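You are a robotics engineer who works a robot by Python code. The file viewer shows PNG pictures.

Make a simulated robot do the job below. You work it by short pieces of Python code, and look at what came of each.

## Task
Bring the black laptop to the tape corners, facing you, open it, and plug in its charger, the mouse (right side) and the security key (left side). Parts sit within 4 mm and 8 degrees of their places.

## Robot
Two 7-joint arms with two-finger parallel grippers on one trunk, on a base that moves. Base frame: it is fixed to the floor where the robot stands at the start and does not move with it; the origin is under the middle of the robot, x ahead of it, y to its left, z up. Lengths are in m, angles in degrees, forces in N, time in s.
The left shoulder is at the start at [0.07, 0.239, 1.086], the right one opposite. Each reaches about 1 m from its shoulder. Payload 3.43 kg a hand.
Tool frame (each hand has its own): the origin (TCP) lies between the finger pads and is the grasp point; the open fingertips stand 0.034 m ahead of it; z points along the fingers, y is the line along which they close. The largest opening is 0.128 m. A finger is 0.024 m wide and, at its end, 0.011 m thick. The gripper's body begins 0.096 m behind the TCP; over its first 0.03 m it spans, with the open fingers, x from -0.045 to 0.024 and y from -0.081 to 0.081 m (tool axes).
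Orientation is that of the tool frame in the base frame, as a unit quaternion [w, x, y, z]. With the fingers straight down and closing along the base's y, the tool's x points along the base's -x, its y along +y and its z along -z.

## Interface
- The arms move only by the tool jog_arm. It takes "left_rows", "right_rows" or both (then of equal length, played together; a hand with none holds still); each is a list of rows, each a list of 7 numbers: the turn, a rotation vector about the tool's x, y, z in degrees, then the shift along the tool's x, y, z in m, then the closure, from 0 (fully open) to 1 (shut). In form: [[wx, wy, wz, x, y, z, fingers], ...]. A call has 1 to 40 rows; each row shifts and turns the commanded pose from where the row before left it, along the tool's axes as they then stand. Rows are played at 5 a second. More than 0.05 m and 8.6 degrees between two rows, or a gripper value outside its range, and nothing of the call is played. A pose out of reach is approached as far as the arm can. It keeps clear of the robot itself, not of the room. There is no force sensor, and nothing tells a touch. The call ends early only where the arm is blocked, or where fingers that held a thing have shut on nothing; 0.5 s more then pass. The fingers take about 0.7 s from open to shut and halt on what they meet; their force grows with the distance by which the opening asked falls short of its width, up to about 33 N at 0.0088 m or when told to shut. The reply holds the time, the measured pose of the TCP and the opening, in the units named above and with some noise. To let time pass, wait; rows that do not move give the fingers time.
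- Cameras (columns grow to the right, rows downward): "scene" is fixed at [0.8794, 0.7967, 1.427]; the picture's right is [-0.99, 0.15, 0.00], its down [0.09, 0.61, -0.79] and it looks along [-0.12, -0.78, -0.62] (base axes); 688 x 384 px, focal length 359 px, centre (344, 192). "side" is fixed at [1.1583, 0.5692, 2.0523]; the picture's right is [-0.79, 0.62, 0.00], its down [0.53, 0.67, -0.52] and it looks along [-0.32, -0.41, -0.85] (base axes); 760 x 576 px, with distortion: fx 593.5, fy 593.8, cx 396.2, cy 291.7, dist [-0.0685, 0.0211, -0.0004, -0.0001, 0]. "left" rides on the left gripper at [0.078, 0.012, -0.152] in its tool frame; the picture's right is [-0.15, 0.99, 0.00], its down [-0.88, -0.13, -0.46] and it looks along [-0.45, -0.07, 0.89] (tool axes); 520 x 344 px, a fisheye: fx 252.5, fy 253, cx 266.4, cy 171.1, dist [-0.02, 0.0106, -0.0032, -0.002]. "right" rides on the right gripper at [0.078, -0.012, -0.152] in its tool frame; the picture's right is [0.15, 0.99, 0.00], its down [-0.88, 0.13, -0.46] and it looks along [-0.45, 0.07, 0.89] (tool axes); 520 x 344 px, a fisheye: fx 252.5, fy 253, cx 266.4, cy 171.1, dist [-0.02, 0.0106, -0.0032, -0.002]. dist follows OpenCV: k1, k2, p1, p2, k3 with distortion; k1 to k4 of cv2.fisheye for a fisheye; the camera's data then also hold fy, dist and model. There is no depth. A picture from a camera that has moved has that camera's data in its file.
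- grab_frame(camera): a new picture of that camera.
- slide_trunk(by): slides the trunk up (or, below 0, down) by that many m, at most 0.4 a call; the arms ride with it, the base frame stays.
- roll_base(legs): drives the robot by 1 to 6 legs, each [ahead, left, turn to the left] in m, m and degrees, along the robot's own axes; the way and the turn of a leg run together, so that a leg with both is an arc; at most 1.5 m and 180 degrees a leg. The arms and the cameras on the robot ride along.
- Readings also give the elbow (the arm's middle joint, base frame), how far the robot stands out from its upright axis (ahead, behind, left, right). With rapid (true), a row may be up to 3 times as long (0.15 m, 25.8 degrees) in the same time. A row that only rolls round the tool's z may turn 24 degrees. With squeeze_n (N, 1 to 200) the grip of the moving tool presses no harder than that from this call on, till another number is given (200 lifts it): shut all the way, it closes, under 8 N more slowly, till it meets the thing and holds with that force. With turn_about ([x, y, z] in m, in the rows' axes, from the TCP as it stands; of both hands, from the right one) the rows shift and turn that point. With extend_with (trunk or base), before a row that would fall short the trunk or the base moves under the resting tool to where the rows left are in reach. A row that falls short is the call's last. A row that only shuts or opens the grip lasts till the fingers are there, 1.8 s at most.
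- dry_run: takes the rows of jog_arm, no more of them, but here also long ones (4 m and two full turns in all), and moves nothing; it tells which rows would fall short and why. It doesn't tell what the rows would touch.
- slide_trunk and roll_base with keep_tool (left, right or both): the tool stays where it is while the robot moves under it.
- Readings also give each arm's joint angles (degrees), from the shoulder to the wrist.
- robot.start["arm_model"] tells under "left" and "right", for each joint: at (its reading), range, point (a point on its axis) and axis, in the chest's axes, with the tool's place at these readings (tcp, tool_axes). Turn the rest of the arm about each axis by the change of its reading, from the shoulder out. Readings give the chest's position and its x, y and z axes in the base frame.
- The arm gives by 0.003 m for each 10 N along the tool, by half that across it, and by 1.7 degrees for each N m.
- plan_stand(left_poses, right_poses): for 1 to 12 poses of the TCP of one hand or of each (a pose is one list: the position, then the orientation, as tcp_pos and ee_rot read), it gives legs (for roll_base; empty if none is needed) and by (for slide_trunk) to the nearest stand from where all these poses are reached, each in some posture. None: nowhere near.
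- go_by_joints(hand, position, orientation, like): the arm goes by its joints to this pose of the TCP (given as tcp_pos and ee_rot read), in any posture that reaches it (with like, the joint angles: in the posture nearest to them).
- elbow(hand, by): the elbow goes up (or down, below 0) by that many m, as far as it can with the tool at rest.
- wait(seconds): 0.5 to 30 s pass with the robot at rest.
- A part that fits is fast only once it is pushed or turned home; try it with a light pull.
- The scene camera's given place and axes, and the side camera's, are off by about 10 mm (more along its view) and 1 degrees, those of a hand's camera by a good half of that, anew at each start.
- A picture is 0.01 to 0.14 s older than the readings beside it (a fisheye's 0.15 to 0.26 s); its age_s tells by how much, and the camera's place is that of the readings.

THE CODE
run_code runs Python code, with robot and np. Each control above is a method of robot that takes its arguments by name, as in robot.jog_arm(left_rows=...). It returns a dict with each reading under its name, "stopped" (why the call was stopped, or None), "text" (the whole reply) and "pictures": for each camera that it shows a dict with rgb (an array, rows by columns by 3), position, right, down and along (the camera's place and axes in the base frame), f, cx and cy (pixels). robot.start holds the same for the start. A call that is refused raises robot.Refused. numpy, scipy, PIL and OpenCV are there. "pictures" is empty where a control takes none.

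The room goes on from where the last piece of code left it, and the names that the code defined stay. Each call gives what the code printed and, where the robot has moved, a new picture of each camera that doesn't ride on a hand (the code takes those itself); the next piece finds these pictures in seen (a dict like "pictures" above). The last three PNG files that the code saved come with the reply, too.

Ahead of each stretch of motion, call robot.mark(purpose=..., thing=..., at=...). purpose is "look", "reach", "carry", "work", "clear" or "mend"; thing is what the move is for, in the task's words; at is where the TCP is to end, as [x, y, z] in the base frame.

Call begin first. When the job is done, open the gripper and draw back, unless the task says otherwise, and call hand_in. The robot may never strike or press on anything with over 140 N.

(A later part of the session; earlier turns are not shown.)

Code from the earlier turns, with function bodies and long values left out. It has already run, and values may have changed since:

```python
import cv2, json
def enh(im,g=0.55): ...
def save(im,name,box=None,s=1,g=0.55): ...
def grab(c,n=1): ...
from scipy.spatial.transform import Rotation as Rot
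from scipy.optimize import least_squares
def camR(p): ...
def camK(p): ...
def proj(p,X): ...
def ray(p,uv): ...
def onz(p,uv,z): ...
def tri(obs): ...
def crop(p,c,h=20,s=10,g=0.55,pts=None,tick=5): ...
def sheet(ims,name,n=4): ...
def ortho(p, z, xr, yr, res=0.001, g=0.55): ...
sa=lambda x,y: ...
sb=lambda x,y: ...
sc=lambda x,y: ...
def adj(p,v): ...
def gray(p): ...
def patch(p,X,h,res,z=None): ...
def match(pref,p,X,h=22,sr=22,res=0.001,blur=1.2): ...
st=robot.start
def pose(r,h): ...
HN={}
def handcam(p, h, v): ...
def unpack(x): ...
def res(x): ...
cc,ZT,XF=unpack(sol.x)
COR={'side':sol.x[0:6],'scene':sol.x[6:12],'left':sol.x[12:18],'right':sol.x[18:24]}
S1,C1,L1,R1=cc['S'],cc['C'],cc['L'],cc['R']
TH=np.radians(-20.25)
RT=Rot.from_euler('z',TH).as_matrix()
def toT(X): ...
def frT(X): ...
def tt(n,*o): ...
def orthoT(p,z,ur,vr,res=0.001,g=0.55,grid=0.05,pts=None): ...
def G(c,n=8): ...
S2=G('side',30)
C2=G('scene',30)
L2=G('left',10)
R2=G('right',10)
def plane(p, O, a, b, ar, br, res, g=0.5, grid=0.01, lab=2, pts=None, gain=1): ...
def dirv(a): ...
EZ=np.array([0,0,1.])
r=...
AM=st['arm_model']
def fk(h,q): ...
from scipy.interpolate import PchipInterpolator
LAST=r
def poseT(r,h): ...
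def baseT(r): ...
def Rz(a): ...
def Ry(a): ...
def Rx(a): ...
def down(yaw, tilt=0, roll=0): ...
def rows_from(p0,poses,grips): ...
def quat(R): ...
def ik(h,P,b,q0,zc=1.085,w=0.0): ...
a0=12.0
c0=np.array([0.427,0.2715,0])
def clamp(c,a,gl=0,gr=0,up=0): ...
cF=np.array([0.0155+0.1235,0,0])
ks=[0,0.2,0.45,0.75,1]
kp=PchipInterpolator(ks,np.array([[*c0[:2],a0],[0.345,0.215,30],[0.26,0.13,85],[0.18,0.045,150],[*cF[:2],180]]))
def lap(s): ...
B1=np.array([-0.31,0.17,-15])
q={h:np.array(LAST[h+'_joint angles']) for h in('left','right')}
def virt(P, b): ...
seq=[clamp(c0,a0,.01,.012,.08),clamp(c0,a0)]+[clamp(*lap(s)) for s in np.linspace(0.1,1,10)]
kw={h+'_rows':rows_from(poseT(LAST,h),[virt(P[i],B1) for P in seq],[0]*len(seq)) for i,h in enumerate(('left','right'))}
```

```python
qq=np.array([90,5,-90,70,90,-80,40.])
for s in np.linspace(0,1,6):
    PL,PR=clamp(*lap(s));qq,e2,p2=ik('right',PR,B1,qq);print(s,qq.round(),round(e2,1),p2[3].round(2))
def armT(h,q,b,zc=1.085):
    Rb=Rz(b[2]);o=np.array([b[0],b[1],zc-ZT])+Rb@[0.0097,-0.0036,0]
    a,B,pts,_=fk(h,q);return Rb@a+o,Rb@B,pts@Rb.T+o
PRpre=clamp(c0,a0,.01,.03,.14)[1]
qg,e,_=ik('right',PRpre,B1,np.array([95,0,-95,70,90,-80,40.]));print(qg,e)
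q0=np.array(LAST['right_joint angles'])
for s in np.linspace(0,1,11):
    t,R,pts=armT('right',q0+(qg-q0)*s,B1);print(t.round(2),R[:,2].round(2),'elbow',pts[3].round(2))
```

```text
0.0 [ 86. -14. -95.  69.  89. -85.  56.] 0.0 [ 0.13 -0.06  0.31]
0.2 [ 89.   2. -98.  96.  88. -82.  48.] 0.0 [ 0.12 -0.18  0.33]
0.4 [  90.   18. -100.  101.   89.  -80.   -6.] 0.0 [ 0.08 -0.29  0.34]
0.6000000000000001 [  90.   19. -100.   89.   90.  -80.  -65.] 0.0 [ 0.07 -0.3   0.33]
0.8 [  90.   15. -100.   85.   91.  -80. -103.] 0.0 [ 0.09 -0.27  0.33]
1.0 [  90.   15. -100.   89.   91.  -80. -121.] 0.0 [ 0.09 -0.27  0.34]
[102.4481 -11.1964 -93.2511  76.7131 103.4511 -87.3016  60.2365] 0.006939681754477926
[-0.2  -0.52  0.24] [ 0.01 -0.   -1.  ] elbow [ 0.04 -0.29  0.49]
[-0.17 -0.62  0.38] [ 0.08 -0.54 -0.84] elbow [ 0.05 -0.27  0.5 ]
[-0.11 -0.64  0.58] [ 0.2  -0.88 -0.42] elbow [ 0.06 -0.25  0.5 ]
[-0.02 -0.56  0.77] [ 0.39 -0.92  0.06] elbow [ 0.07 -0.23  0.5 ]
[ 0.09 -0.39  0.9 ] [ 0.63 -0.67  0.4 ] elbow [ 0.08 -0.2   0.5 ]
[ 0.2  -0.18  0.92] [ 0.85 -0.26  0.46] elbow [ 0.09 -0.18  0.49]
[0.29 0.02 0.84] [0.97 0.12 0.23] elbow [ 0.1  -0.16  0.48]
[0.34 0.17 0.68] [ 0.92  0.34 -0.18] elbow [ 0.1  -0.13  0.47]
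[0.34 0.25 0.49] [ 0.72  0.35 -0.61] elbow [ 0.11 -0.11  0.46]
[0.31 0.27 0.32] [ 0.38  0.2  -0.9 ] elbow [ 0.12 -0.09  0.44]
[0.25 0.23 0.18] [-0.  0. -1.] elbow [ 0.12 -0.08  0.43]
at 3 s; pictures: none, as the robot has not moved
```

```python
import time
bn=baseT(LAST)
def rob(p,R=None,b=None):
    b=bn if b is None else b
    return (Rz(b[2])@np.array(p)+np.r_[b[:2],0],Rz(b[2])@R)
seq=[clamp(c0,a0,.01,.012,.08),clamp(c0,a0)]+[clamp(*lap(s)) for s in np.linspace(0.2,1,5)]
V=[[virt(P[i],B1) for P in seq] for i in (0,1)]
t0=time.time()
for rad,z,az,lean in [(0.72,0.25,-30,0),(0.74,0.2,-20,0),(0.66,0.4,-30,0),(0.84,0.35,-30,30),(0.80,0.45,-35,30),(0.9,0.4,-30,50),(0.85,0.55,-35,50)]:
    via=[]
    for k,(A,f) in enumerate(((az,1),(az+30,1))):
        Rv=Rot.from_rotvec(-np.radians(lean*f)*dirv(A+90)).as_matrix()@down(190)
        via.append(rob(np.array([0.075,-0.24,z])+dirv(A)*rad,Rv))
    RS=via+V[1];LS=[V[0][0]]*2+V[0]
    o=robot.dry_run(left_rows=rows_from(poseT(LAST,'left'),LS,[0]*len(LS)),right_rows=rows_from(poseT(LAST,'right'),RS,[0]*len(RS)))
    print(rad,z,az,lean,o['text'][:220],round(time.time()-t0))
```

```text
0.72 0.25 -30 0 right hand would fall short: row 3, 4, 5, 6, 7, 8, 9 (row 3: the arm would meet the robot's body; short by 0.476 m and 15.0 degrees; another posture of the arm reaches the last pose; with extend_with the robot looks for  2
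0.74 0.2 -20 0 left hand would fall short: row 8, 9 (row 8: the arm would meet the other arm; short by 0.023 m and 6.0 degrees; another posture of the arm reaches the last pose; with extend_with the robot looks for a place from which t 5
0.66 0.4 -30 0 right hand would fall short: row 3, 4, 5, 6, 7, 8, 9 (row 3: the arm would meet the robot's body; short by 0.568 m and 17.0 degrees; another posture of the arm reaches the last pose; with extend_with the robot looks for  7
0.84 0.35 -30 30 left hand would fall short: row 8, 9 (row 8: the arm would meet the other arm; short by 0.024 m and 6.0 degrees; another posture of the arm reaches the last pose; with extend_with the robot looks for a place from which t 12
0.8 0.45 -35 30 right hand would fall short: row 3, 4, 5, 6, 7, 8, 9 (row 3: the arm would meet the robot's body; short by 0.608 m and 30.0 degrees; another posture of the arm reaches the last pose; with extend_with the robot looks for  15
0.9 0.4 -30 50 right hand would fall short: row 3 (row 3: the arm would meet the robot's body; short by 0.503 m and 39.0 degrees; another posture of the arm reaches the last pose; with extend_with the robot looks for a place from which 18
0.85 0.55 -35 50 right hand would fall short: row 3, 4, 5, 6, 7, 8, 9 (row 3: the arm would meet the robot's body; short by 0.669 m and 45.0 degrees; another posture of the arm reaches the last pose; with extend_with the robot looks for  21
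at 3 s; pictures: scene, side
```

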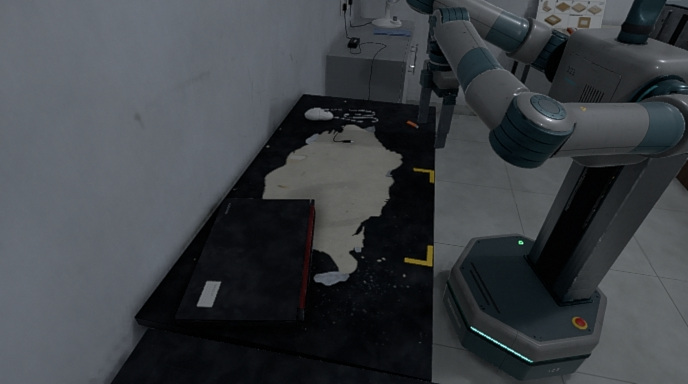

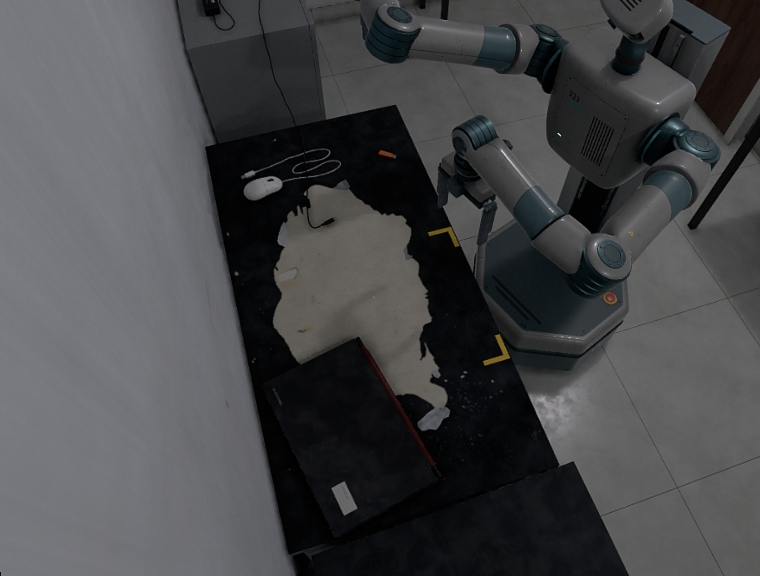

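```python
def clamp(c,a,gl=0,gr=0,up=0,tl=15):
    f=dirv(a)
    RL=down(a+180,tl);RR=down(a+180,0)
    tL=c+f*(0.1235+gl)+EZ*(0.026+up)-RL@[0.012,0,0.017]
    tR=c-f*(0.1355+gr)+EZ*(0.008+up)-RR@[-0.012,0,0.034]
    return (tL,RL),(tR,RR)
def spline(P):
    # smooth curve through poses; returns f(s), s in 0..1, and its length in rows' units
    d=[np.hypot(np.linalg.norm(b[0]-a[0])/0.05,np.degrees(Rot.from_matrix(a[1].T@b[1]).magnitude())/8.6)+1e-6 for a,b in zip(P,P[1:])]
    k=np.r_[0,np.cumsum(d)]/sum(d)
    from scipy.spatial.transform import RotationSpline
    fp=PchipInterpolator(k,np.array([p[0] for p in P]))
    Q=Rot.from_matrix(np.array([p[1] for p in P])).as_quat()
    for i in range(1,len(Q)):
        if Q[i]@Q[i-1]<0: Q[i]*=-1
    fq=PchipInterpolator(k,Q)
    return (lambda s:(fp(s),Rot.from_quat(fq(s)).as_matrix())),sum(d)
def ease(n,a=0.25,e0=True,e1=True):
    t=(np.arange(n)+.5)/n;v=np.ones(n)
    if e0: v=np.minimum(v,t/a)
    if e1: v=np.minimum(v,(1-t)/a)
    return np.clip(np.cumsum(v)/v.sum(),0,1)
def path(P,n):
    f,_=spline(P);return [f(s) for s in ease(n)]
tiltf=lambda s:15*(1-np.clip((s-0.1)/0.5,0,1))
seq=[clamp(c0,a0,.01,.012,.08),clamp(c0,a0)]+[clamp(*lap(s),tl=tiltf(s)) for s in np.linspace(0.1,1,10)]
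V=[[virt(P[i],B1) for P in seq] for i in (0,1)]
for rad in (0.73,0.74,0.75):
    via=[rob(np.array([0.075,-0.24,z])+dirv(A)*rr,down(y)) for A,rr,z,y in((-38,rad-0.02,.21,186),(-15,rad,.2,192),(10,rad-.005,.18,200))]
    RS=path([poseT(LAST,'right')]+via+[V[1][0]],36)[1::2]+V[1][1:]
    LS=(path([poseT(LAST,'left'),V[0][0]],24)+[V[0][0]]*12)[1::2]+V[0][1:]
    o=robot.dry_run(left_rows=rows_from(poseT(LAST,'left'),LS,[0]*len(LS)),right_rows=rows_from(poseT(LAST,'right'),RS,[0]*len(RS)))
    print(rad,o['text'])
```

```text
0.73 left hand would fall short: row 29 (row 29: the arm would meet the other arm; short by 0.033 m and 8.0 degrees; another posture of the arm reaches the last pose; with extend_with the robot looks for a place from which the rows are in reach)
right hand would fall short: row 12, 13, 14, 15, 16, 17, 18, 19, 20, 21, 22, 23, 24, 25, 26, 27, 28, 29 (row 12: the arm would meet the robot's body; short by 0.046 m and 1.0 degrees; another posture of the arm reaches the last pose; with extend_with the robot looks for a place from which the rows are in reach)
0.74 left hand would fall short: row 28, 29 (row 28: the arm would meet the other arm; short by 0.005 m and 1.0 degrees; another posture of the arm reaches the last pose; with extend_with the robot looks for a place from which the rows are in reach)
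right hand would fall short: row 12, 13, 14, 15, 16, 17, 18, 19, 20, 21, 22, 23, 24, 25, 26, 27, 28, 29 (row 12: the arm would meet the robot's body; short by 0.012 m and 0.0 degrees; another posture of the arm reaches the last pose; with extend_with the robot looks for a place from which the rows are in reach)
0.75 right hand would fall short: row 13, 14, 15, 16, 17, 18, 19, 20, 21, 22, 23, 24, 25, 26, 27, 28, 29 (row 13: the arm would meet the robot's body; short by 0.093 m and 2.0 degrees; another posture of the arm reaches the last pose; with extend_with the robot looks for a place from which the rows are in reach)
at 3 s; pictures: scene, side
```

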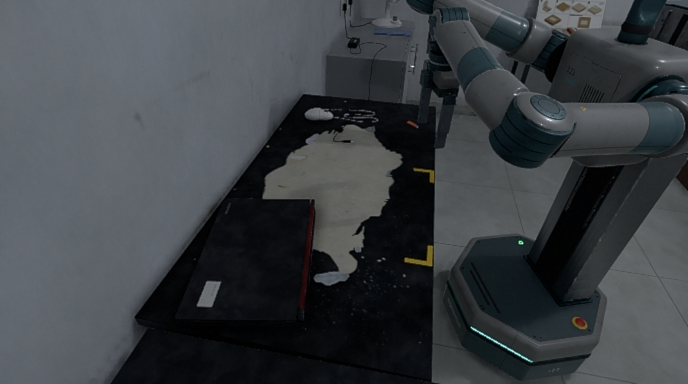

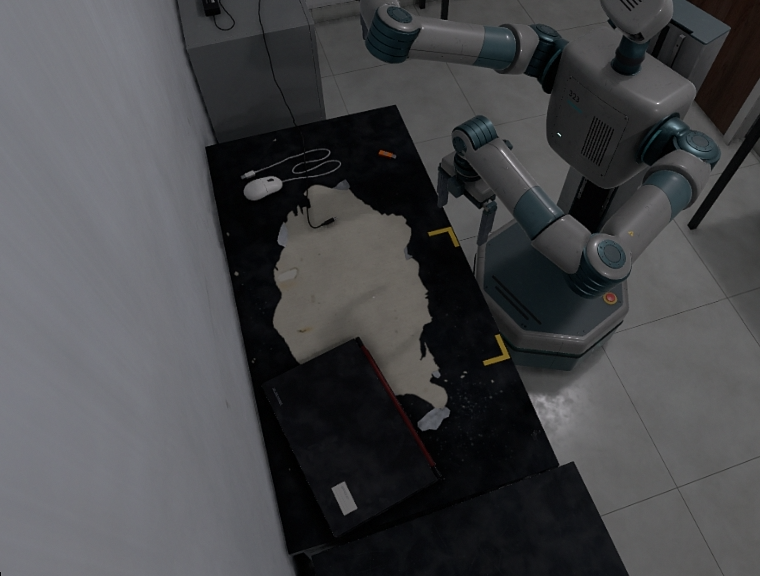

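```python
def tryv(vs,n=34,show=True):
    via=[rob(np.array([0.075,-0.24,z])+dirv(A)*rr,Rot.from_rotvec(-np.radians(ln)*dirv(A+90)).as_matrix()@down(y)) for A,rr,z,y,ln in vs]
    RS=path([poseT(LAST,'right')]+via+[V[1][0]],n)+V[1][1::2]
    LS=(path([poseT(LAST,'left'),V[0][0]],20)+[V[0][0]]*(n-20))+V[0][1::2]
    o=robot.dry_run(left_rows=rows_from(poseT(LAST,'left'),LS,[0]*len(LS)),right_rows=rows_from(poseT(LAST,'right'),RS,[0]*len(RS)))
    import re
    print(vs,re.sub(r'; another.*?\)',')',o['text']))
for vs in [[(-20,.74,.2,190,0)],[(-25,.755,.2,190,0)],[(-30,.755,.16,190,0)],[(-15,.755,.16,190,0)],[(-20,.74,.2,190,0),(10,.74,.2,190,0)],[(-30,.84,.35,190,30)],[(-25,.83,.25,190,20)],[(-25,.80,.2,190,12)],[(-35,.80,.2,190,12)]]:
    tryv(vs)
```

```text
[(-20, 0.74, 0.2, 190, 0)] right hand would fall short: row 23, 24, 25, 26, 27, 28, 29, 30, 31, 32, 33, 34, 35, 36, 37, 38, 39, 40 (row 23: the arm would meet the robot's body; short by 0.011 m and 0.0 degrees)
[(-25, 0.755, 0.2, 190, 0)] right hand would fall short: row 24, 25, 26, 27, 28, 29, 30, 31, 32, 33, 34, 35, 36, 37, 38, 39, 40 (row 24: the arm would meet the robot's body; short by 0.041 m and 1.0 degrees)
[(-30, 0.755, 0.16, 190, 0)] right hand would fall short: row 24, 25, 26, 27, 28, 29, 30, 31, 32, 33, 34, 35, 36, 37, 38, 39, 40 (row 24: the arm would meet the robot's body; short by 0.029 m and 1.0 degrees)
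[(-15, 0.755, 0.16, 190, 0)] right hand would fall short: row 24, 25, 26, 27, 28, 29, 30, 31, 32, 33, 34, 35, 36, 37, 38, 39, 40 (row 24: the arm would meet the robot's body; short by 0.051 m and 2.0 degrees)
[(-20, 0.74, 0.2, 190, 0), (10, 0.74, 0.2, 190, 0)] left hand would fall short: row 40 (row 40: the arm would meet the other arm; short by 0.05 m and 12.0 degrees)
right hand would fall short: row 23, 24, 25, 26, 27, 28, 29, 30, 31, 32, 33, 34, 35, 36, 37, 38, 39, 40 (row 23: joint 2, 6 at its end (1 is at the shoulder); short by 0.022 m and 0.0 degrees)
[(-30, 0.84, 0.35, 190, 30)] left hand would fall short: row 40 (row 40: the arm would meet the other arm; short by 0.069 m and 16.0 degrees)
right hand would fall short: row 24, 25, 26, 27, 28, 29, 30, 31, 32, 33, 34, 35, 36, 37, 38, 39, 40 (row 24: the arm would meet the robot's body; short by 0.033 m and 1.0 degrees)
[(-25, 0.83, 0.25, 190, 20)] right hand would fall short: row 24, 25, 26, 27, 28, 29, 30, 31, 32, 33, 34, 35, 36, 37, 38, 39, 40 (row 24: the arm would meet the robot's body; short by 0.05 m and 2.0 degrees)
[(-25, 0.8, 0.2, 190, 12)] right hand would fall short: row 24, 25, 26, 27, 28, 29, 30, 31, 32, 33, 34, 35, 36, 37, 38, 39, 40 (row 24: the arm would meet the robot's body; short by 0.047 m and 1.0 degrees)
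[(-35, 0.8, 0.2, 190, 12)] right hand would fall short: row 24, 25, 26, 27, 28, 29, 30, 31, 32, 33, 34, 35, 36, 37, 38, 39, 40 (row 24: the arm would meet the robot's body; short by 0.021 m and 0.0 degrees)
at 3 s; pictures: scene, side
```

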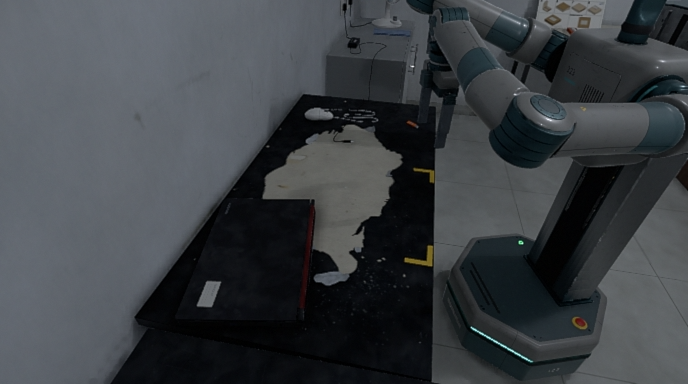

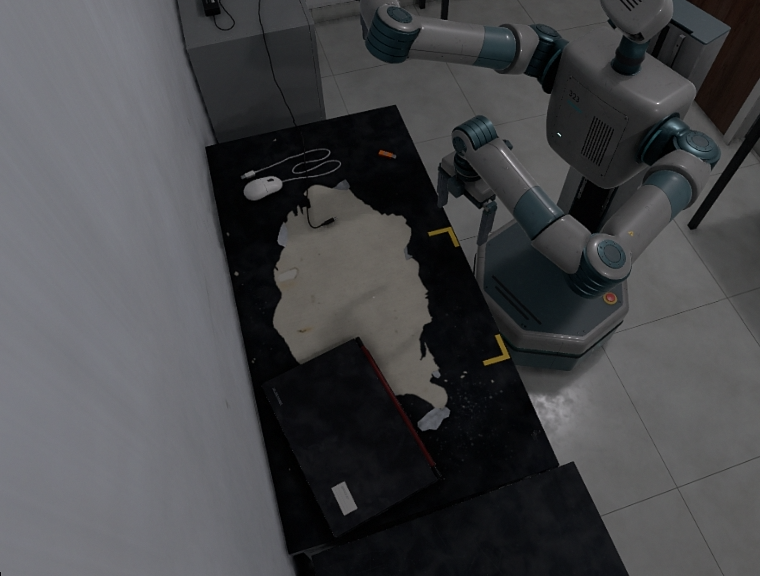

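```python
def leg_to(b):
    bn=baseT(LAST);d=(Rz(-bn[2])@np.r_[np.array(b[:2])-bn[:2],0])[:2];th=np.radians(b[2]-bn[2])
    if abs(th)>1e-4:
        Vm=np.array([[np.sin(th),-(1-np.cos(th))],[1-np.cos(th),np.sin(th)]])/th;d=np.linalg.solve(Vm,d)
    return [float(d[0]),float(d[1]),float(np.degrees(th))]
def mark(p,thing,t): robot.mark(purpose=p,thing=thing,at=[float(x) for x in frT(t)])
def ypr(R):
    e=Rot.from_matrix(R@Rx(180)).as_euler('ZYX',degrees=True);return e.round(2)
def rep(r,hs=('left','right')):
    print('t',r['time_s'],'stopped',r['stopped'],'base',baseT(r),'chest z',r['chest position'][2])
    for h in hs:
        t,R=poseT(r,h);print(h,t,ypr(R),'open',r[h+'_opening'],r[h+'_joint angles'],'elbow',toT(r[h+'_elbow']).round(2))
        if h in CMD: print('   err mm',((t-CMD[h][0])*1000).round(1),'deg',np.degrees(Rot.from_matrix(R@CMD[h][1].T).as_rotvec()).round(2))
    ex=[k for k in r if k not in st]
    if ex: print({k:r[k] for k in ex})
CMD={}
mark('reach','black laptop',clamp(c0,a0)[0][0])
print(leg_to(B1))
LAST=robot.roll_base(legs=[leg_to(B1)]);rep(LAST)
LOG=[]
def H(h,n=8):
    p=G(h,n);p['pose']=poseT(LAST,h);p['open']=LAST[h+'_opening'];p['t']=LAST['time_s'];LOG.append(p)
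    t,R=pose(LAST,h);print(h,len(LOG)-1,'cam in tool',R.T@(p['raw']['position']-t))
    return p
pl=H('left');pr=H('right');save(np.hstack([pl['rgb'],pr['rgb']]),'h.png',s=1.5)
```

```text
[0.16655825823782155, 0.41159405607764843, -35.35]
t 6.2 stopped None base [ -0.3063   0.1749 -14.45  ] chest z 1.0851
left [0.1995 0.0364 0.24  ] [165.23  -0.14  -0.07] open 0.1281 [96.1, 15.1, -75.2, 103.6, -80.2, 104.5, -89.5] elbow [0.25 0.36 0.39]
right [-0.1906 -0.5156  0.2327] [165.34  -0.07  -0.22] open 0.1279 [110.8, 10.4, 81.8, 115.8, -110.2, -85.0, -126.8] elbow [ 0.05 -0.28  0.49]
left 0 cam in tool [ 0.0783  0.011  -0.1528]
right 1 cam in tool [ 0.0769 -0.0121 -0.1502]
at 6 s; pictures: scene, side, h.png
```

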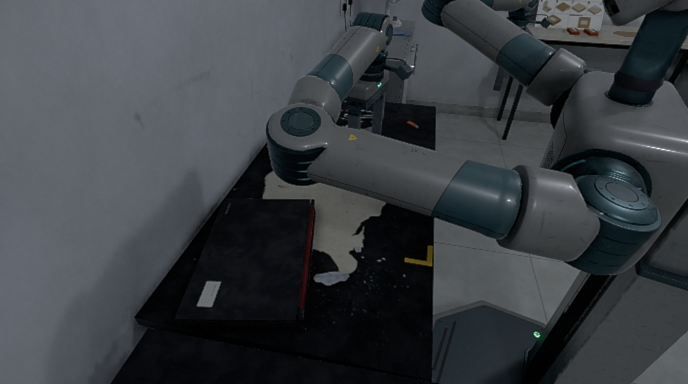

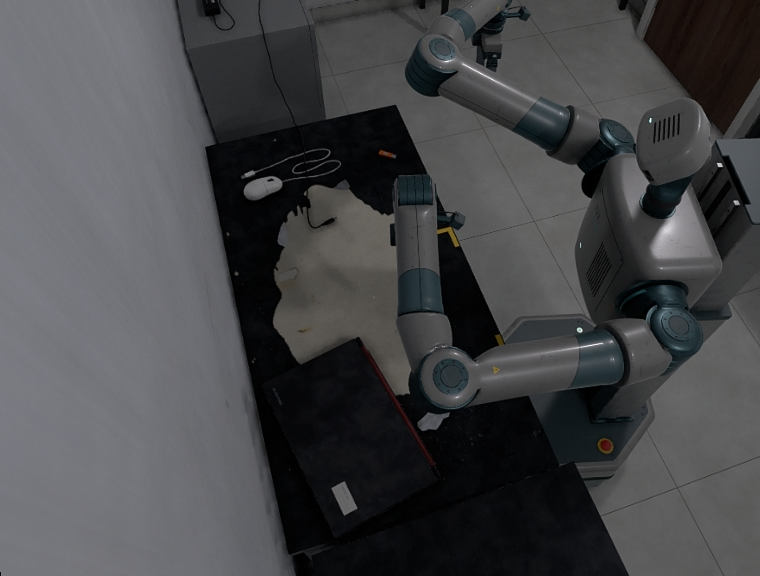

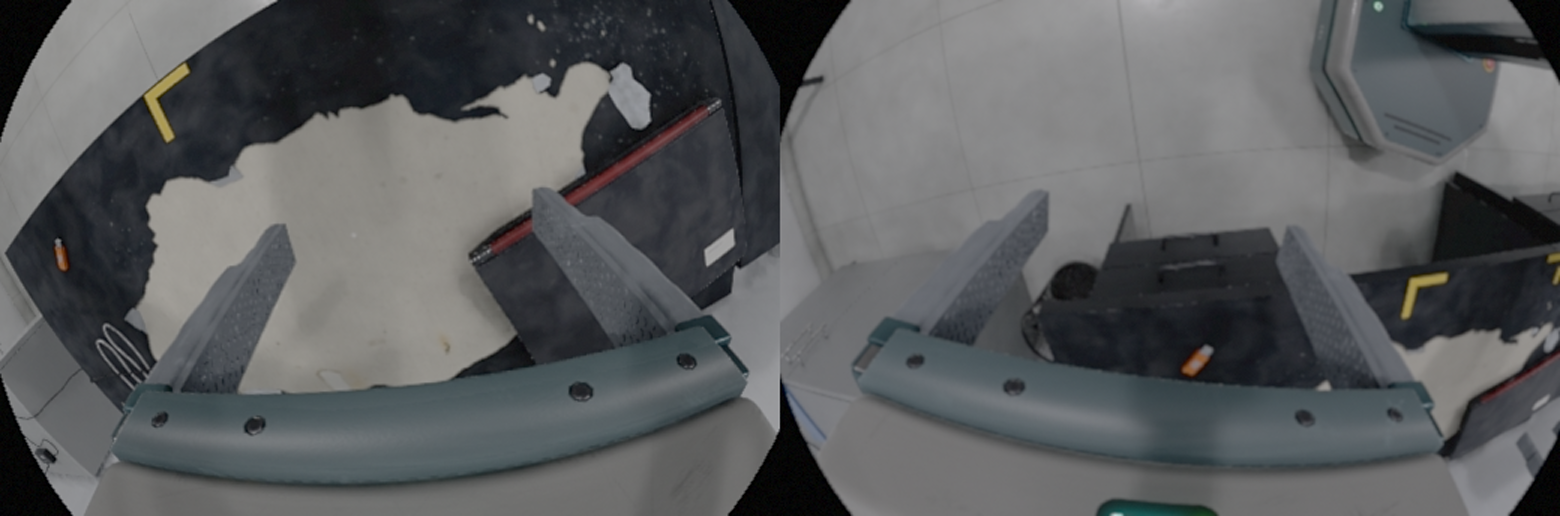

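```python
def inchest(r,X): return np.array(r['chest axes'])@(np.array(X)-r['chest position'])
for h,pa,pb in(('left',L2,pl),('right',R2,pr)):
    print(h,'tcp',inchest(r,r[h+'_tcp_pos']),inchest(LAST,LAST[h+'_tcp_pos']),'cam',inchest(st,pa['raw']['position']),inchest(LAST,pb['raw']['position']))
print(LAST['chest axes'])
B1=baseT(LAST)
Pv=(np.array([0.20,-0.56,0.23]),down(185))
qg,e,pts=ik('right',Pv,B1,np.array([90,50,-80,55,80,-85,0.]));print(qg,e,pts[3])
mark('reach','black laptop',Pv[0])
try:
    LAST=robot.go_by_joints(hand='right',position=[float(x) for x in frT(Pv[0])],orientation=quat(Pv[1]),like=[float(x) for x in qg]);CMD['right']=Pv;rep(LAST)
    pr=H('right');save(pr['rgb'],'h.png',s=2.5)
except robot.Refused as e: print('refused',e)
```

```text
left tcp [ 0.519  -0.0035 -0.0923] [ 0.5196 -0.0023 -0.0942] cam [0.4388 0.0061 0.0584] [0.4411 0.0087 0.0584]
right tcp [ 0.281  -0.6349 -0.1023] [ 0.2821 -0.6352 -0.1019] cam [ 0.2022 -0.6465  0.0504] [ 0.2047 -0.6478  0.048 ]
[[0.8199, -0.5725, -0.0042], [0.5725, 0.8199, 0.0009], [0.0029, -0.0032, 1.0]]
[ 103.7712   54.6826  -93.8868   58.0809   92.9612 -100.684   -16.0516] 0.0072391425311411125 [-0.1181 -0.4646  0.4019]
refused it found no way there; nothing moved
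at 6 s; pictures: scene, side
```

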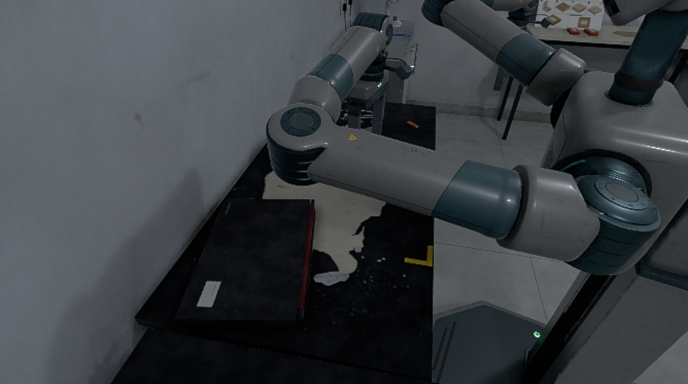

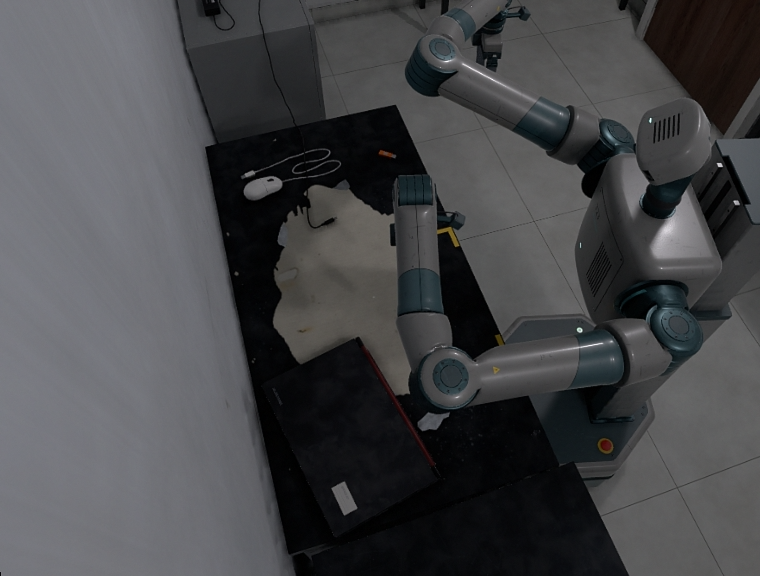

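```python
sh=armT('right',q0,B1)[2][1];print(sh)
def lean(A,ln,R): return Rot.from_rotvec(-np.radians(ln)*dirv(A+90)).as_matrix()@R
for rad,z,A in((0.745,0.16,-35),(0.755,0.16,-35)):
    Pa=(np.r_[sh[:2],z]+dirv(A)*rad,down(180))
    qa=np.array(LAST['right_joint angles'])
    for P in path([poseT(LAST,'right'),Pa],8): qa,e,pts=ik('right',P,B1,qa)
    print(Pa[0],qa.round(),e)
    for Pb in[(np.r_[sh[:2],z]+dirv(-12)*0.73,down(185)),clamp(c0,a0,.01,.03,.12)[1]]:
        qb,e,_=ik('right',Pb,B1,np.array([85,15,-75,50,80,-90,20.]));print('  ',qb.round(),e)
        T=np.array([armT('right',qa+(qb-qa)*s,B1)[0] for s in np.linspace(0,1,21)]);dd=(Pb[0]-Pa[0])/np.linalg.norm(Pb[0]-Pa[0])
        print('  max dev',np.linalg.norm(np.cross(T-Pa[0],dd),axis=1).max(),T[:,2].min(),T[:,0].max())
```

```text
[-0.2937 -0.0779  0.3372]
[ 0.3166 -0.5053  0.16  ] [  98.    5.  103.   37. -106.  -89.  -55.] 0.005902850026563757
   [ 93.  17. -85.  45.  88. -96.   8.] 0.005676680229225759
  max dev 0.32300316974056514 0.15999820225698835 0.4982056621735233
   [ 95. -10. -87.  79.  95. -93.  63.] 0.007463265305703369
  max dev 0.5065765066621816 0.15999923910594727 0.49691980258145124
[ 0.3248 -0.511   0.16  ] [  98.    8.  103.   29. -106.  -90.  -51.] 0.01134722674110494
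   [ 93.  17. -85.  45.  88. -96.   8.] 0.005676680229225759
  max dev 0.28944284020083316 0.15999820225698835 0.4923463890384426
   [ 95. -10. -87.  79.  95. -93.  63.] 0.007463265305703369
  max dev 0.484390403615757 0.15999883349112673 0.506128624584484
at 6 s; pictures: none, as the robot has not moved
```

```python
qa=np.array(LAST['right_joint angles']);Pa=poseT(LAST,'right')
for qb in ([80,35,-30,30,30,-80,-25],[75,35,-30,40,30,-80,-25],[80,35,-45,25,45,-85,-25],[75,25,-30,35,30,-85,-15],[72,25,-25,45,25,-85,-15],[70,25,-40,40,40,-80,-15]):
    qb=np.array(qb,float);Pb=armT('right',qb,B1)
    A_=[armT('right',qa+(qb-qa)*s,B1) for s in np.linspace(0,1,21)]
    T=np.array([a[0] for a in A_]);dd=(Pb[0]-Pa[0])/np.linalg.norm(Pb[0]-Pa[0])
    print(qb,Pb[0],ypr(Pb[1]),'dev',np.linalg.norm(np.cross(T-Pa[0],dd),axis=1).max().round(3),T[:,2].max().round(2),T[:,1].min().round(2),'elb',Pb[2][3].round(2))
```

```text
[ 80.  35. -30.  30.  30. -80. -25.] [ 0.3392 -0.665   0.1647] [175.8   20.63  18.32] dev 0.444 0.62 -0.75 elb [-0.   -0.39  0.3 ]
[ 75.  35. -30.  40.  30. -80. -25.] [ 0.3642 -0.6362  0.1591] [-176.64   21.74   22.81] dev 0.446 0.61 -0.74 elb [-0.01 -0.39  0.27]
[ 80.  35. -45.  25.  45. -85. -25.] [ 0.3114 -0.6281  0.0964] [175.15   9.35  10.79] dev 0.499 0.64 -0.73 elb [ 0.   -0.39  0.3 ]
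[ 75.  25. -30.  35.  30. -85. -15.] [ 0.4146 -0.5188  0.1064] [176.69  17.57  12.02] dev 0.463 0.6 -0.72 elb [ 0.04 -0.34  0.26]
[ 72.  25. -25.  45.  25. -85. -15.] [ 0.4323 -0.5101  0.1397] [-179.09   23.63   16.51] dev 0.439 0.59 -0.72 elb [ 0.04 -0.34  0.25]
[ 70.  25. -40.  40.  40. -80. -15.] [ 0.4327 -0.4623  0.041 ] [-174.69   17.25   11.82] dev 0.511 0.62 -0.72 elb [ 0.04 -0.33  0.23]
at 6 s; pictures: none, as the robot has not moved
```

```python
GR={'left':0.,'right':0.}
def cur(h): return CMD[h] if h in CMD else poseT(LAST,h)
def clo(w): return float(np.clip(1-w/0.128,0,1))
def play(seqs,grips=None,dry=False,quiet=False,**kw):
    global LAST
    n=max(len(s) for s in seqs.values());args={};full={}
    for h,s in seqs.items():
        s=list(s)+[s[-1]]*(n-len(s));g=(grips or {}).get(h,GR[h])
        g=[g]*n if np.isscalar(g) else list(g)+[g[-1]]*(n-len(g))
        full[h]=(s,g);args[h+'_rows']=rows_from(cur(h),s,g)
    if dry:
        A=np.vstack(list(args.values()))
        o=robot.dry_run(**args)['text'];print(n,'rows, max',np.linalg.norm(A[:,:3],axis=1).max().round(1),np.linalg.norm(A[:,3:6],axis=1).max().round(3),o);return o.startswith('every')
    LAST=robot.jog_arm(**args,**kw)
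    for h,(s,g) in full.items(): CMD[h]=s[-1];GR[h]=g[-1]
    if not quiet or LAST['stopped']: rep(LAST,list(seqs))
    if LAST['stopped']:
        print(LAST['text'])
        for h in seqs: CMD.pop(h)
    return LAST['stopped'] is None
Pa=(np.r_[sh[:2],0.15]+dirv(-33)*0.755,down(183))
PLpre=clamp(c0,a0,0.0,.012,.07)[0]
p0=cur('left')
seqs={'left':path([p0,PLpre],18),'right':path([cur('right'),Pa],18)}
mark('reach','black laptop',PLpre[0])
if play(seqs,dry=True):
    play(seqs)
    pl=H('left');pr=H('right');save(np.vstack([pl['rgb'],pr['rgb']]),'h.png',s=2.2)
```

```text
18 rows, max 2.3 0.04 every row is in reach
t 11.3 stopped None base [ -0.3063   0.1749 -14.45  ] chest z 1.0836
left [0.5519 0.2994 0.1164] [-168.09   15.09   -0.06] open 0.1281 [91.0, 35.9, -89.6, 68.2, -102.8, 83.4, -120.4] elbow [0.24 0.51 0.34]
   err mm [-3.   0.7  0.9] deg [ 0.08 -0.07 -0.07]
right [ 0.339  -0.4885  0.1507] [-177.11    0.15    0.21] open 0.1279 [95.1, 4.2, 92.6, 32.1, -95.1, -92.3, -53.7] elbow [ 0.1  -0.24  0.37]
   err mm [-0.5  0.7  0.7] deg [-0.2  -0.16 -0.11]
{"left joints allow a turn about the tool's z of": [50.0, -300.0], "right joints allow a turn about the tool's z of": [220.0, -120.0]}
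left 2 cam in tool [ 0.0761  0.012  -0.1529]
right 3 cam in tool [ 0.0784 -0.0101 -0.1512]
at 11 s; pictures: scene, side, h.png
```

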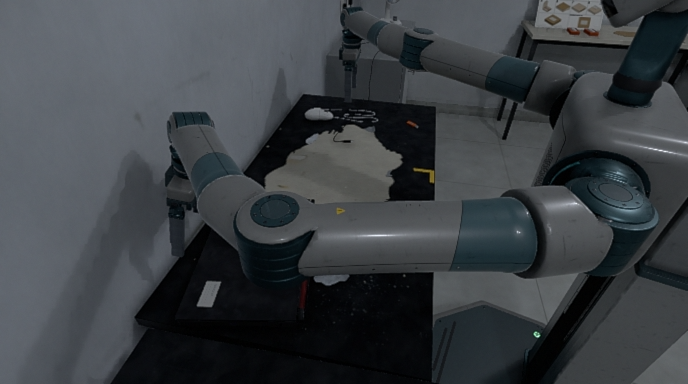

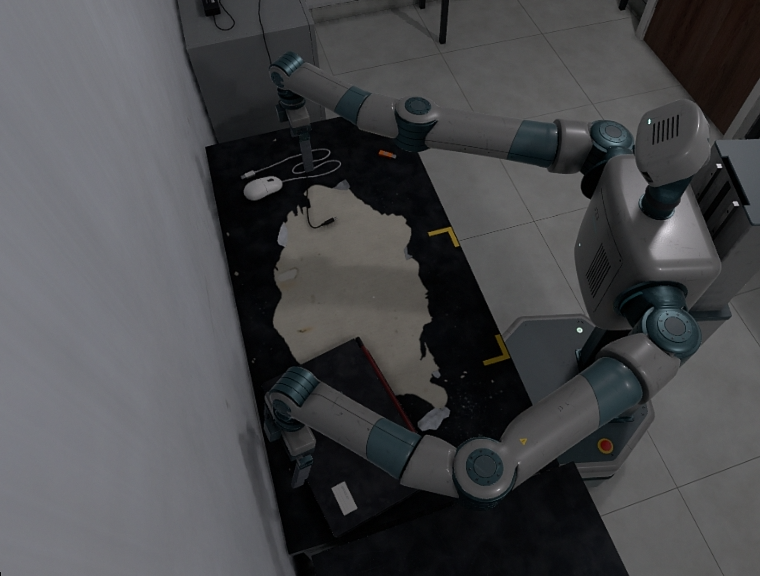

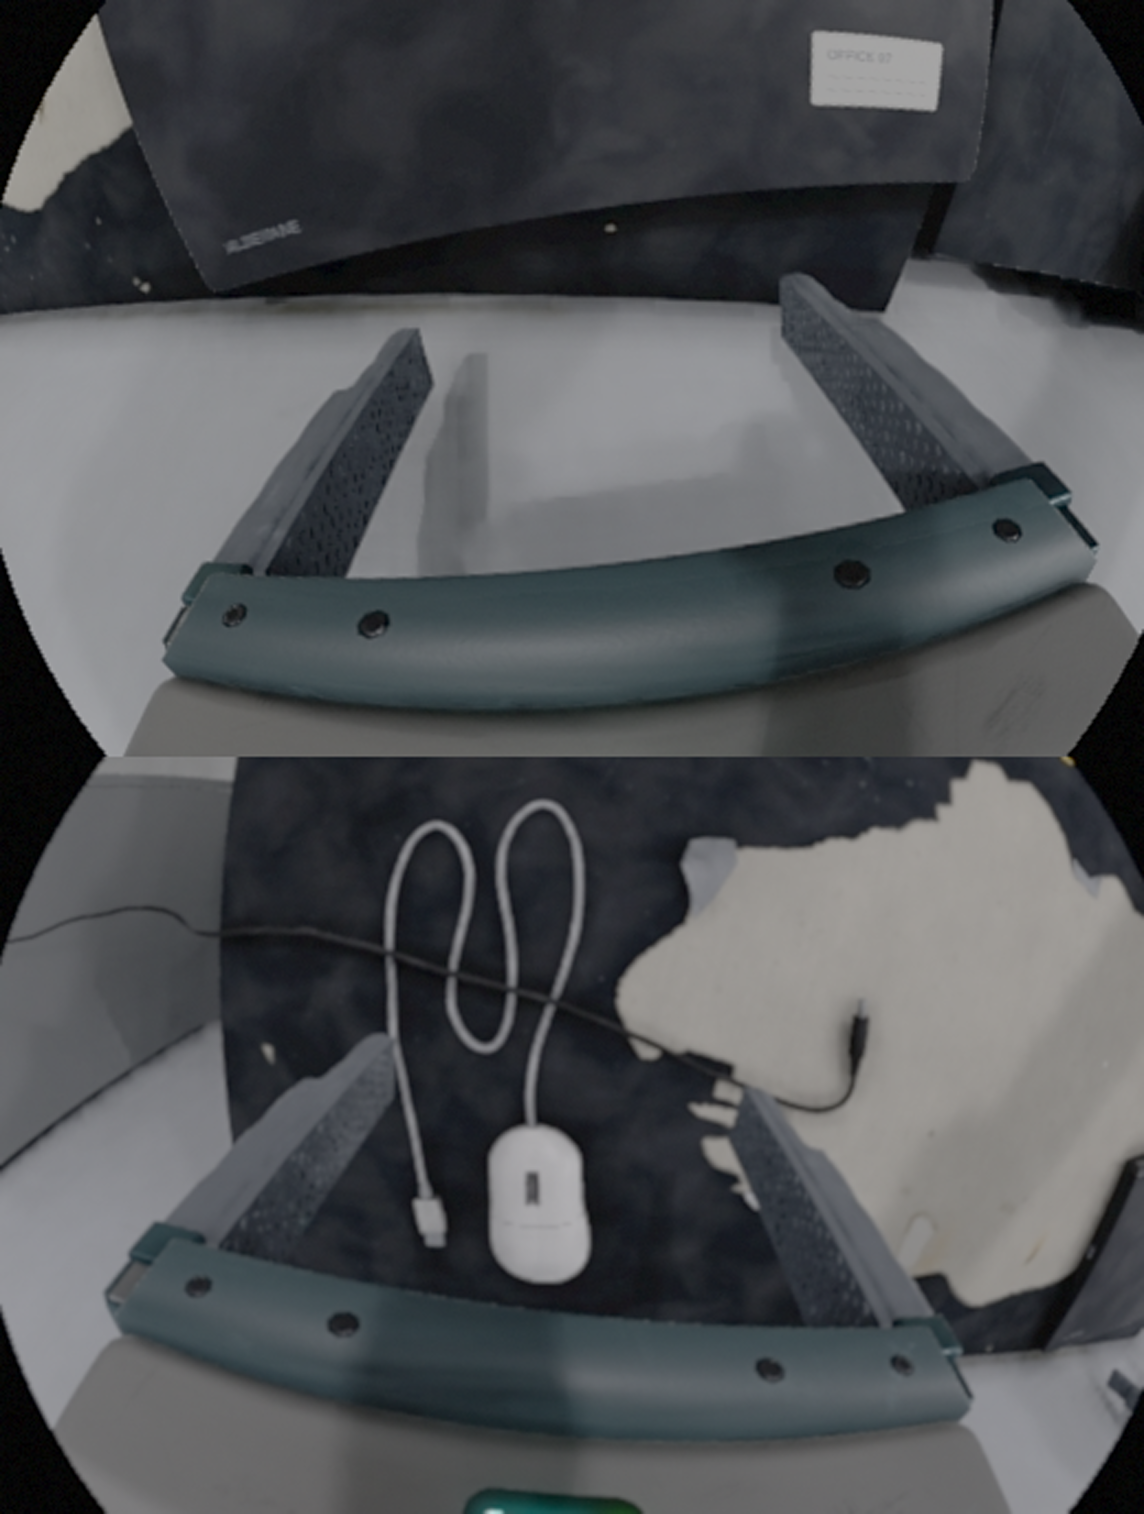

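```python
qa=np.array(LAST['right_joint angles']);Pa=poseT(LAST,'right')
best=None
for A,rad,z,ln,j3 in((-15,.77,.17,5,-50),(-15,.775,.17,5,-50),(-15,.78,.17,5,-50),(-15,.775,.17,5,-35),(-15,.782,.17,5,-35)):
    Pb=(np.r_[sh[:2],z]+dirv(A)*rad,lean(A,ln,down(186)))
    qb,e,_=ik('right',Pb,B1,np.array([85,12,j3,28,-j3,-100,0.]))
    T=np.array([armT('right',qa+(qb-qa)*s,B1)[0] for s in np.linspace(0,1,21)]);dd=(Pb[0]-Pa[0])/np.linalg.norm(Pb[0]-Pa[0])
    dev=np.linalg.norm(np.cross(T-Pa[0],dd),axis=1).max();print(Pb[0],qb.round(),round(e,2),dev,T[:,0].max())
    if best is None and dev<0.18 and e<.5: best=(Pb,qb)
if best:
    Pb,qb=best;mark('reach','black laptop',Pb[0])
    try:
        LAST=robot.go_by_joints(hand='right',position=[float(x) for x in frT(Pb[0])],orientation=quat(Pb[1]),like=[float(x) for x in qb]);CMD['right']=Pb;rep(LAST)
        pr=H('right');save(pr['rgb'],'h.png',s=2.5)
    except robot.Refused as e: print('refused',e)
```

```text
[ 0.4501 -0.2772  0.17  ] [  87.   13.  -57.   33.   60. -100.   -5.] 0.01 0.18222628018719478 0.47965242434431604
[ 0.4549 -0.2785  0.17  ] [ 88.  11. -56.  29.  58. -99.  -7.] 0.0 0.17115991804629754 0.4816314738656657
[ 0.4598 -0.2798  0.17  ] [ 89.   9. -54.  24.  56. -98. -10.] 0.01 0.15946544712899127 0.4842032472813334
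[ 0.4549 -0.2785  0.17  ] [  86.    9.  -43.   29.   45. -102.  -10.] 0.01 0.14401010624053642 0.47286514995758827
[ 0.4617 -0.2803  0.17  ] [ 88.   6. -40.  21.  41. -99. -13.] 0.01 0.131184220630535 0.47721378220636407
t 17.9 stopped None base [ -0.3063   0.1749 -14.45  ] chest z 1.0843
left [0.5519 0.2995 0.1164] [-168.09   15.09   -0.06] open 0.1281 [90.8, 35.9, -89.3, 68.3, -103.0, 83.5, -120.4] elbow [0.23 0.51 0.34]
   err mm [-2.9  0.9  0.9] deg [ 0.08 -0.07 -0.07]
right [ 0.4557 -0.2782  0.1704] [-173.94    4.61    1.74] open 0.1279 [88.0, 11.0, -53.9, 29.7, 56.0, -99.9, -7.4] elbow [ 0.1  -0.24  0.34]
   err mm [0.7 0.3 0.4] deg [ 0.05  0.07 -0.01]
right 4 cam in tool [ 0.0787 -0.011  -0.1503]
at 18 s; pictures: scene, side, h.png
```

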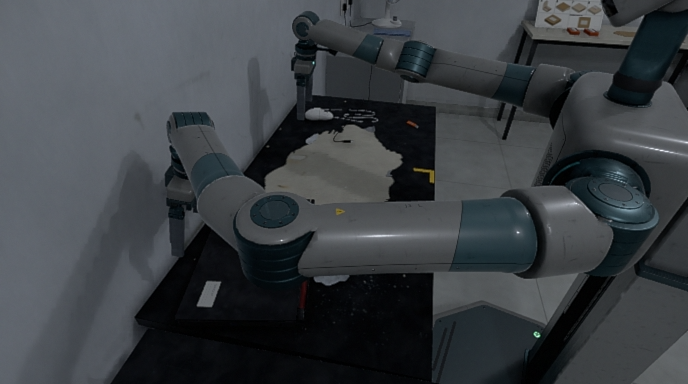

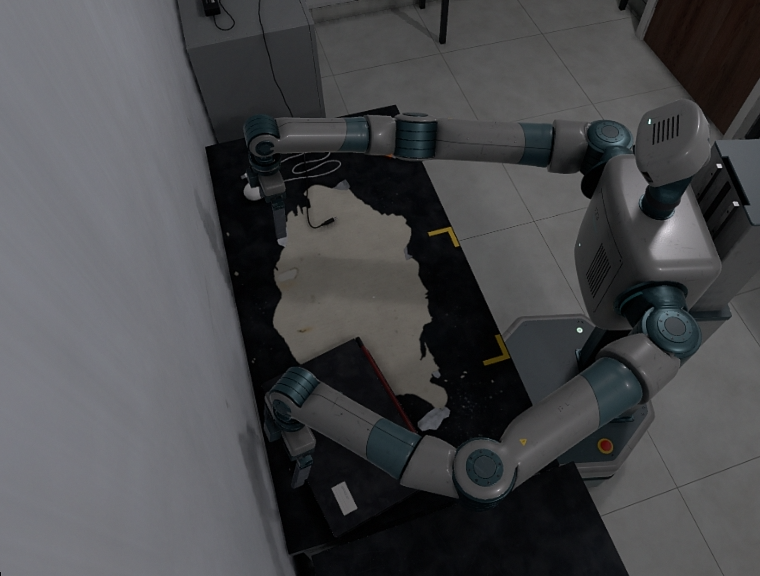

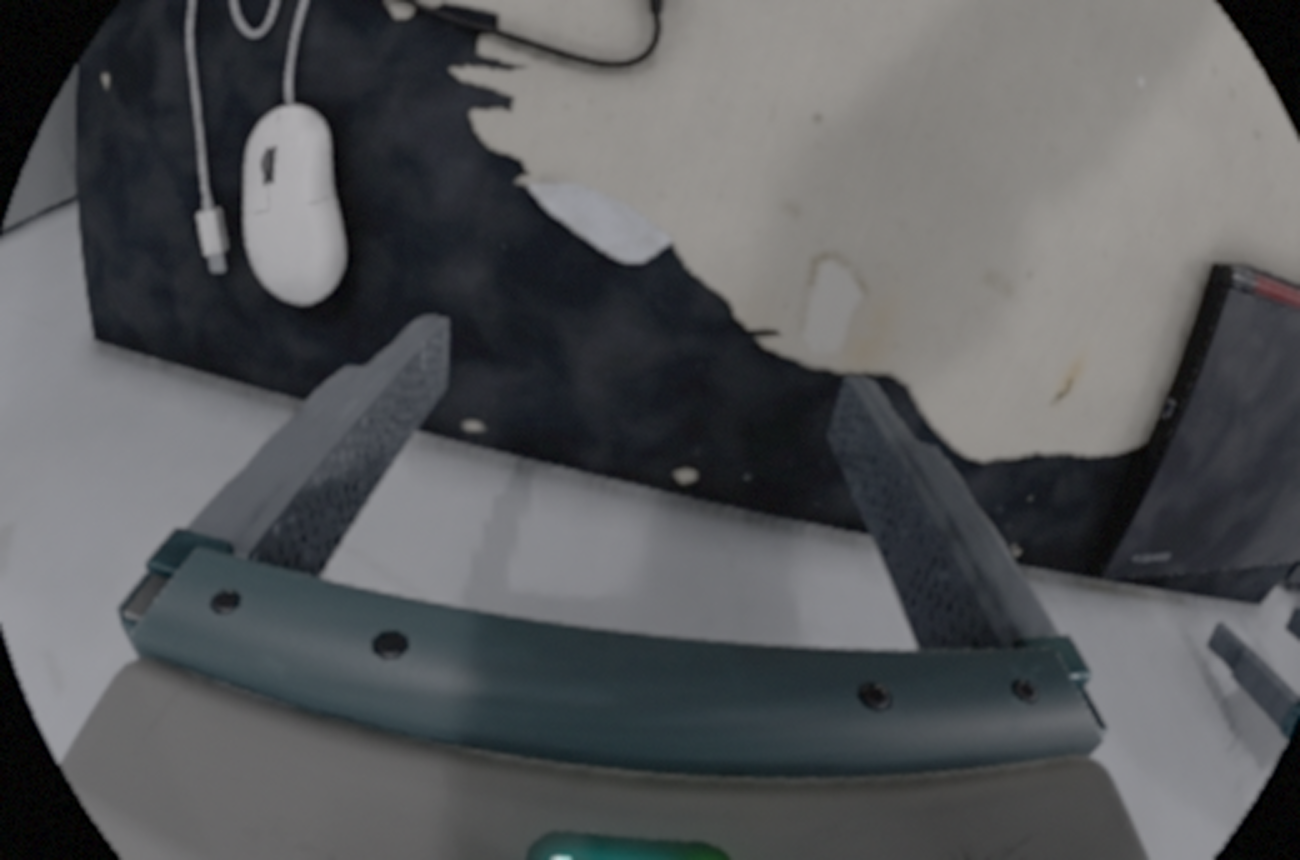

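```python
for p,h in((L2,'left'),(R2,'right')):
    p['pose']=poseT(st,h);p['open']=.128;p['t']=0;LOG.append(p)
NOM={'left':(np.array([.078,.012,-.152]),HN['left'][1]),'right':(np.array([.078,-.012,-.152]),HN['right'][1])}
# landmark set on the table from the first side picture
og=cv2.cvtColor(orthoT(S2,0,(0,0.6),(-0.72,0.48),0.001,grid=10),cv2.COLOR_RGB2GRAY)
mask=np.zeros(og.shape,np.uint8);mask[14:-12,14:-14]=255
def mrect(u0,u1,v0,v1): mask[max(0,int((0.6-u1)*1000)):int((0.6-u0)*1000),max(0,int((0.48-v1)*1000)):int((0.48-v0)*1000)]=0
mrect(.2,.55,-.63,-.475);mrect(.39,.55,-.6,-.44);mrect(.27,.39,-.46,-.29);mrect(.04,.14,-.57,-.47)
cv2.fillPoly(mask,[np.array([[(0.48-v)*1000,(0.6-u)*1000] for u,v in((.23,.46),(.315,.015),(.62,.07),(.55,.5))],np.int32)],0)
cs=cv2.goodFeaturesToTrack(cv2.GaussianBlur(og,(0,0),1.5),110,0.004,22,mask=mask,blockSize=9)[:,0]
LM=np.array([[0.6-y/1000,0.48-x/1000,0] for x,y in cs]);print(len(LM))
def find(p,sr=10,thr=0.95):
    o={}
    for k,X in enumerate(LM):
        Xb=frT(X);uv=proj(p,Xb)[0];d=p['position']-Xb;Hh,Ww=p['rgb'].shape[:2]
        if not(12<uv[0]<Ww-12 and 12<uv[1]<Hh-12) or d[2]/np.linalg.norm(d)<0.42 or -d@p['along']<0: continue
        m,s=match(S2,p,Xb,h=15,sr=sr,blur=1.3)
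        if s>thr: o[k]=m
    return o
TIP={'left':[([.012,.064,.034],(353.7,124.2)),([-.012,.064,.034],(354.2,152)),([.012,-.064,.034],(189.7,148.6)),([-.012,-.064,.034],(196.7,174.8))],
'right':[([.012,.064,.034],(337,148.7)),([-.012,.064,.034],(330.5,174.5)),([.012,-.064,.034],(179.7,126)),([-.012,-.064,.034],(179.7,153.5))]}
def mk(p,pos,R):
    q=dict(p);q['position']=pos;q['right'],q['down'],q['along']=R.T;return q
def rv(v): return cv2.Rodrigues(np.radians(np.asarray(v,float)))[0]
def ext(h,v): return NOM[h][0]+NOM[h][1]@v[:3],NOM[h][1]@rv(v[3:])
def BA(views,src='tcp'):
    for p in views:
        if 'obs' not in p: p['obs']=find(p)
    views=[p for p in views if len(p['obs'])>=4]
    if 'obs' not in C2: C2['obs']=find(C2)
    uvS=proj(S2,frT(LM))
    def cams_(x):
        out=[]
        for i,p in enumerate(views):
            h=p['name'];e=x[25+6*i:31+6*i];et,eR=ext(h,x[12:18] if h=='left' else x[18:24])
            t,R=frT(p['pose'][0]),RT@p['pose'][1]
            if src!='tcp':
                R2_=camR(p['raw'])@NOM[h][1].T;t2=p['raw']['position']-R2_@NOM[h][0];w=1 if src=='cam' else .5
                t=t*(1-w)+t2*w;R=R2_
            R=rv(e[3:])@R;out.append(mk(p,t+e[:3]+R@et,R@eR))
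        return out
    def f(x):
        Sx=handcam(S2['raw'],None,x[:6]);Cx=handcam(C2['raw'],None,x[6:12]);X=onz(Sx,uvS,x[24]);r=[]
        for p,q in zip(views+[C2],cams_(x)+[Cx]):
            k=list(p['obs']);r.append(((proj(q,X[k])-np.array([p['obs'][i] for i in k]))/0.4).ravel())
        for h,v,p in(('left',x[12:18],L2),('right',x[18:24],R2)):
            r.append(((proj(mk(p,*ext(h,v)),[a for a,b in TIP[h]])-[b for a,b in TIP[h]])/0.7).ravel())
        r.append(x[:24]/np.r_[[.007,.007,.012,.7,.7,.7]*2,[.004,.004,.007,.4,.4,.4]*2])
        r.append(x[25:]/np.array([.0012,.0012,.0012,.12,.12,.12]*len(views)))
        return np.concatenate(r)
    s=least_squares(f,np.r_[COR['side'],COR['scene'],COR['left'],COR['right'],ZT,np.zeros(6*len(views))],loss='cauchy',f_scale=2,x_scale='jac')
    print(src,'cost',round(s.cost,1),'n',len(s.fun),'z',s.x[24]);print(s.x[:24].reshape(4,6))
    for i,p in enumerate(views): print(p['name'],p['t'],len(p['obs']),(s.x[25+6*i:28+6*i]@RT*1000).round(1),s.x[28+6*i:31+6*i].round(2))
    return s.x
for src in('tcp','cam','mid'): xb=BA(LOG,src)
PRpre=clamp(c0,a0,0,.014,.05)[1]
seq=[clamp(c0,a0)]+[clamp(*lap(s),tl=tiltf(s)) for s in np.linspace(0.05,1,20)]
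play({'left':[CMD['left']]*16+[P[0] for P in seq],'right':path([cur('right'),PRpre],16)+[P[1] for P in seq]},dry=True)
```

```text
110
tcp cost 210.3 n 586 z 0.7480937873834173
[[ 0.0002  0.0012 -0.0022 -0.3335 -0.1581 -0.3128]
 [ 0.0027  0.0116  0.0057  0.2303  0.3099 -0.6633]
 [-0.0057  0.0014  0.0101 -0.1706  0.0071  0.2317]
 [ 0.0068 -0.0008  0.0017 -0.7069  0.1825 -0.1301]]
left 6.2 46 [-0.2 -0.5  0.8] [-0.02 -0.02  0.05]
right 6.2 16 [-0.8 -0.4 -0.3] [ 0.02  0.01 -0.  ]
left 11.3 5 [ 0.8 -0.6  0.9] [-0.04  0.02  0.04]
right 11.3 20 [ 0.2  1.3 -1. ] [-0.04  0.04 -0.06]
right 17.9 20 [-0.3  0.2 -0. ] [-0.01 -0.02  0.04]
left 0 40 [-0.   0.1 -0.7] [ 0.02  0.   -0.05]
right 0 12 [ 0.2 -0.2  0.6] [ 0.07 -0.06 -0.01]
cam cost 211.6 n 586 z 0.7478571859588643
[[-0.0002  0.0007 -0.0006 -0.3405 -0.1394 -0.3519]
 [ 0.0034  0.0113  0.0068  0.2157  0.2923 -0.6875]
 [-0.0056  0.0014  0.0102 -0.1368  0.0034  0.2576]
 [ 0.0065 -0.0013  0.0013 -0.8502  0.2232 -0.1565]]
left 6.2 46 [-0.2 -0.1 -0.4] [ 0.01 -0.01  0.05]
right 6.2 16 [-0.8  0.4  0.3] [ 0.13 -0.06  0.01]
left 11.3 5 [-0.6 -0.9  0.7] [-0.04  0.05 -0.02]
right 11.3 20 [ 1.   0.2 -0.8] [-0.07  0.01  0.03]
right 17.9 20 [-0.1 -0.4  0.7] [-0.01 -0.03 -0.04]
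left 0 40 [ 0.5  2.2 -0.1] [ 0.03 -0.05  0.01]
right 0 12 [ 0.4 -0.7 -0.2] [-0.03 -0.01 -0.03]
mid cost 209.9 n 586 z 0.7478825241004597
[[ 0.0004  0.001  -0.0014 -0.3351 -0.1635 -0.3433]
 [ 0.0033  0.0116  0.0062  0.226   0.2882 -0.6845]
 [-0.0056  0.0015  0.0102 -0.129   0.0058  0.2393]
 [ 0.0065 -0.0012  0.0015 -0.8363  0.2296 -0.1524]]
left 6.2 46 [-0.3 -0.3  0.1] [ 0.   -0.01  0.03]
right 6.2 16 [-0.8  0.   0.1] [ 0.1  -0.05 -0.01]
left 11.3 5 [ 0.2 -0.8  1. ] [-0.05  0.04  0.02]
right 11.3 20 [ 0.7  0.7 -0.9] [-0.06  0.02  0.03]
right 17.9 20 [-0.2 -0.1  0.3] [-0.01 -0.02 -0.03]
left 0 40 [ 0.3  1.  -0.4] [ 0.02 -0.03 -0.01]
right 0 12 [ 0.3 -0.6 -0. ] [-0.01 -0.02 -0.02]
37 rows, max 12.6 0.07 every row is in reach
at 18 s; pictures: scene, side
```

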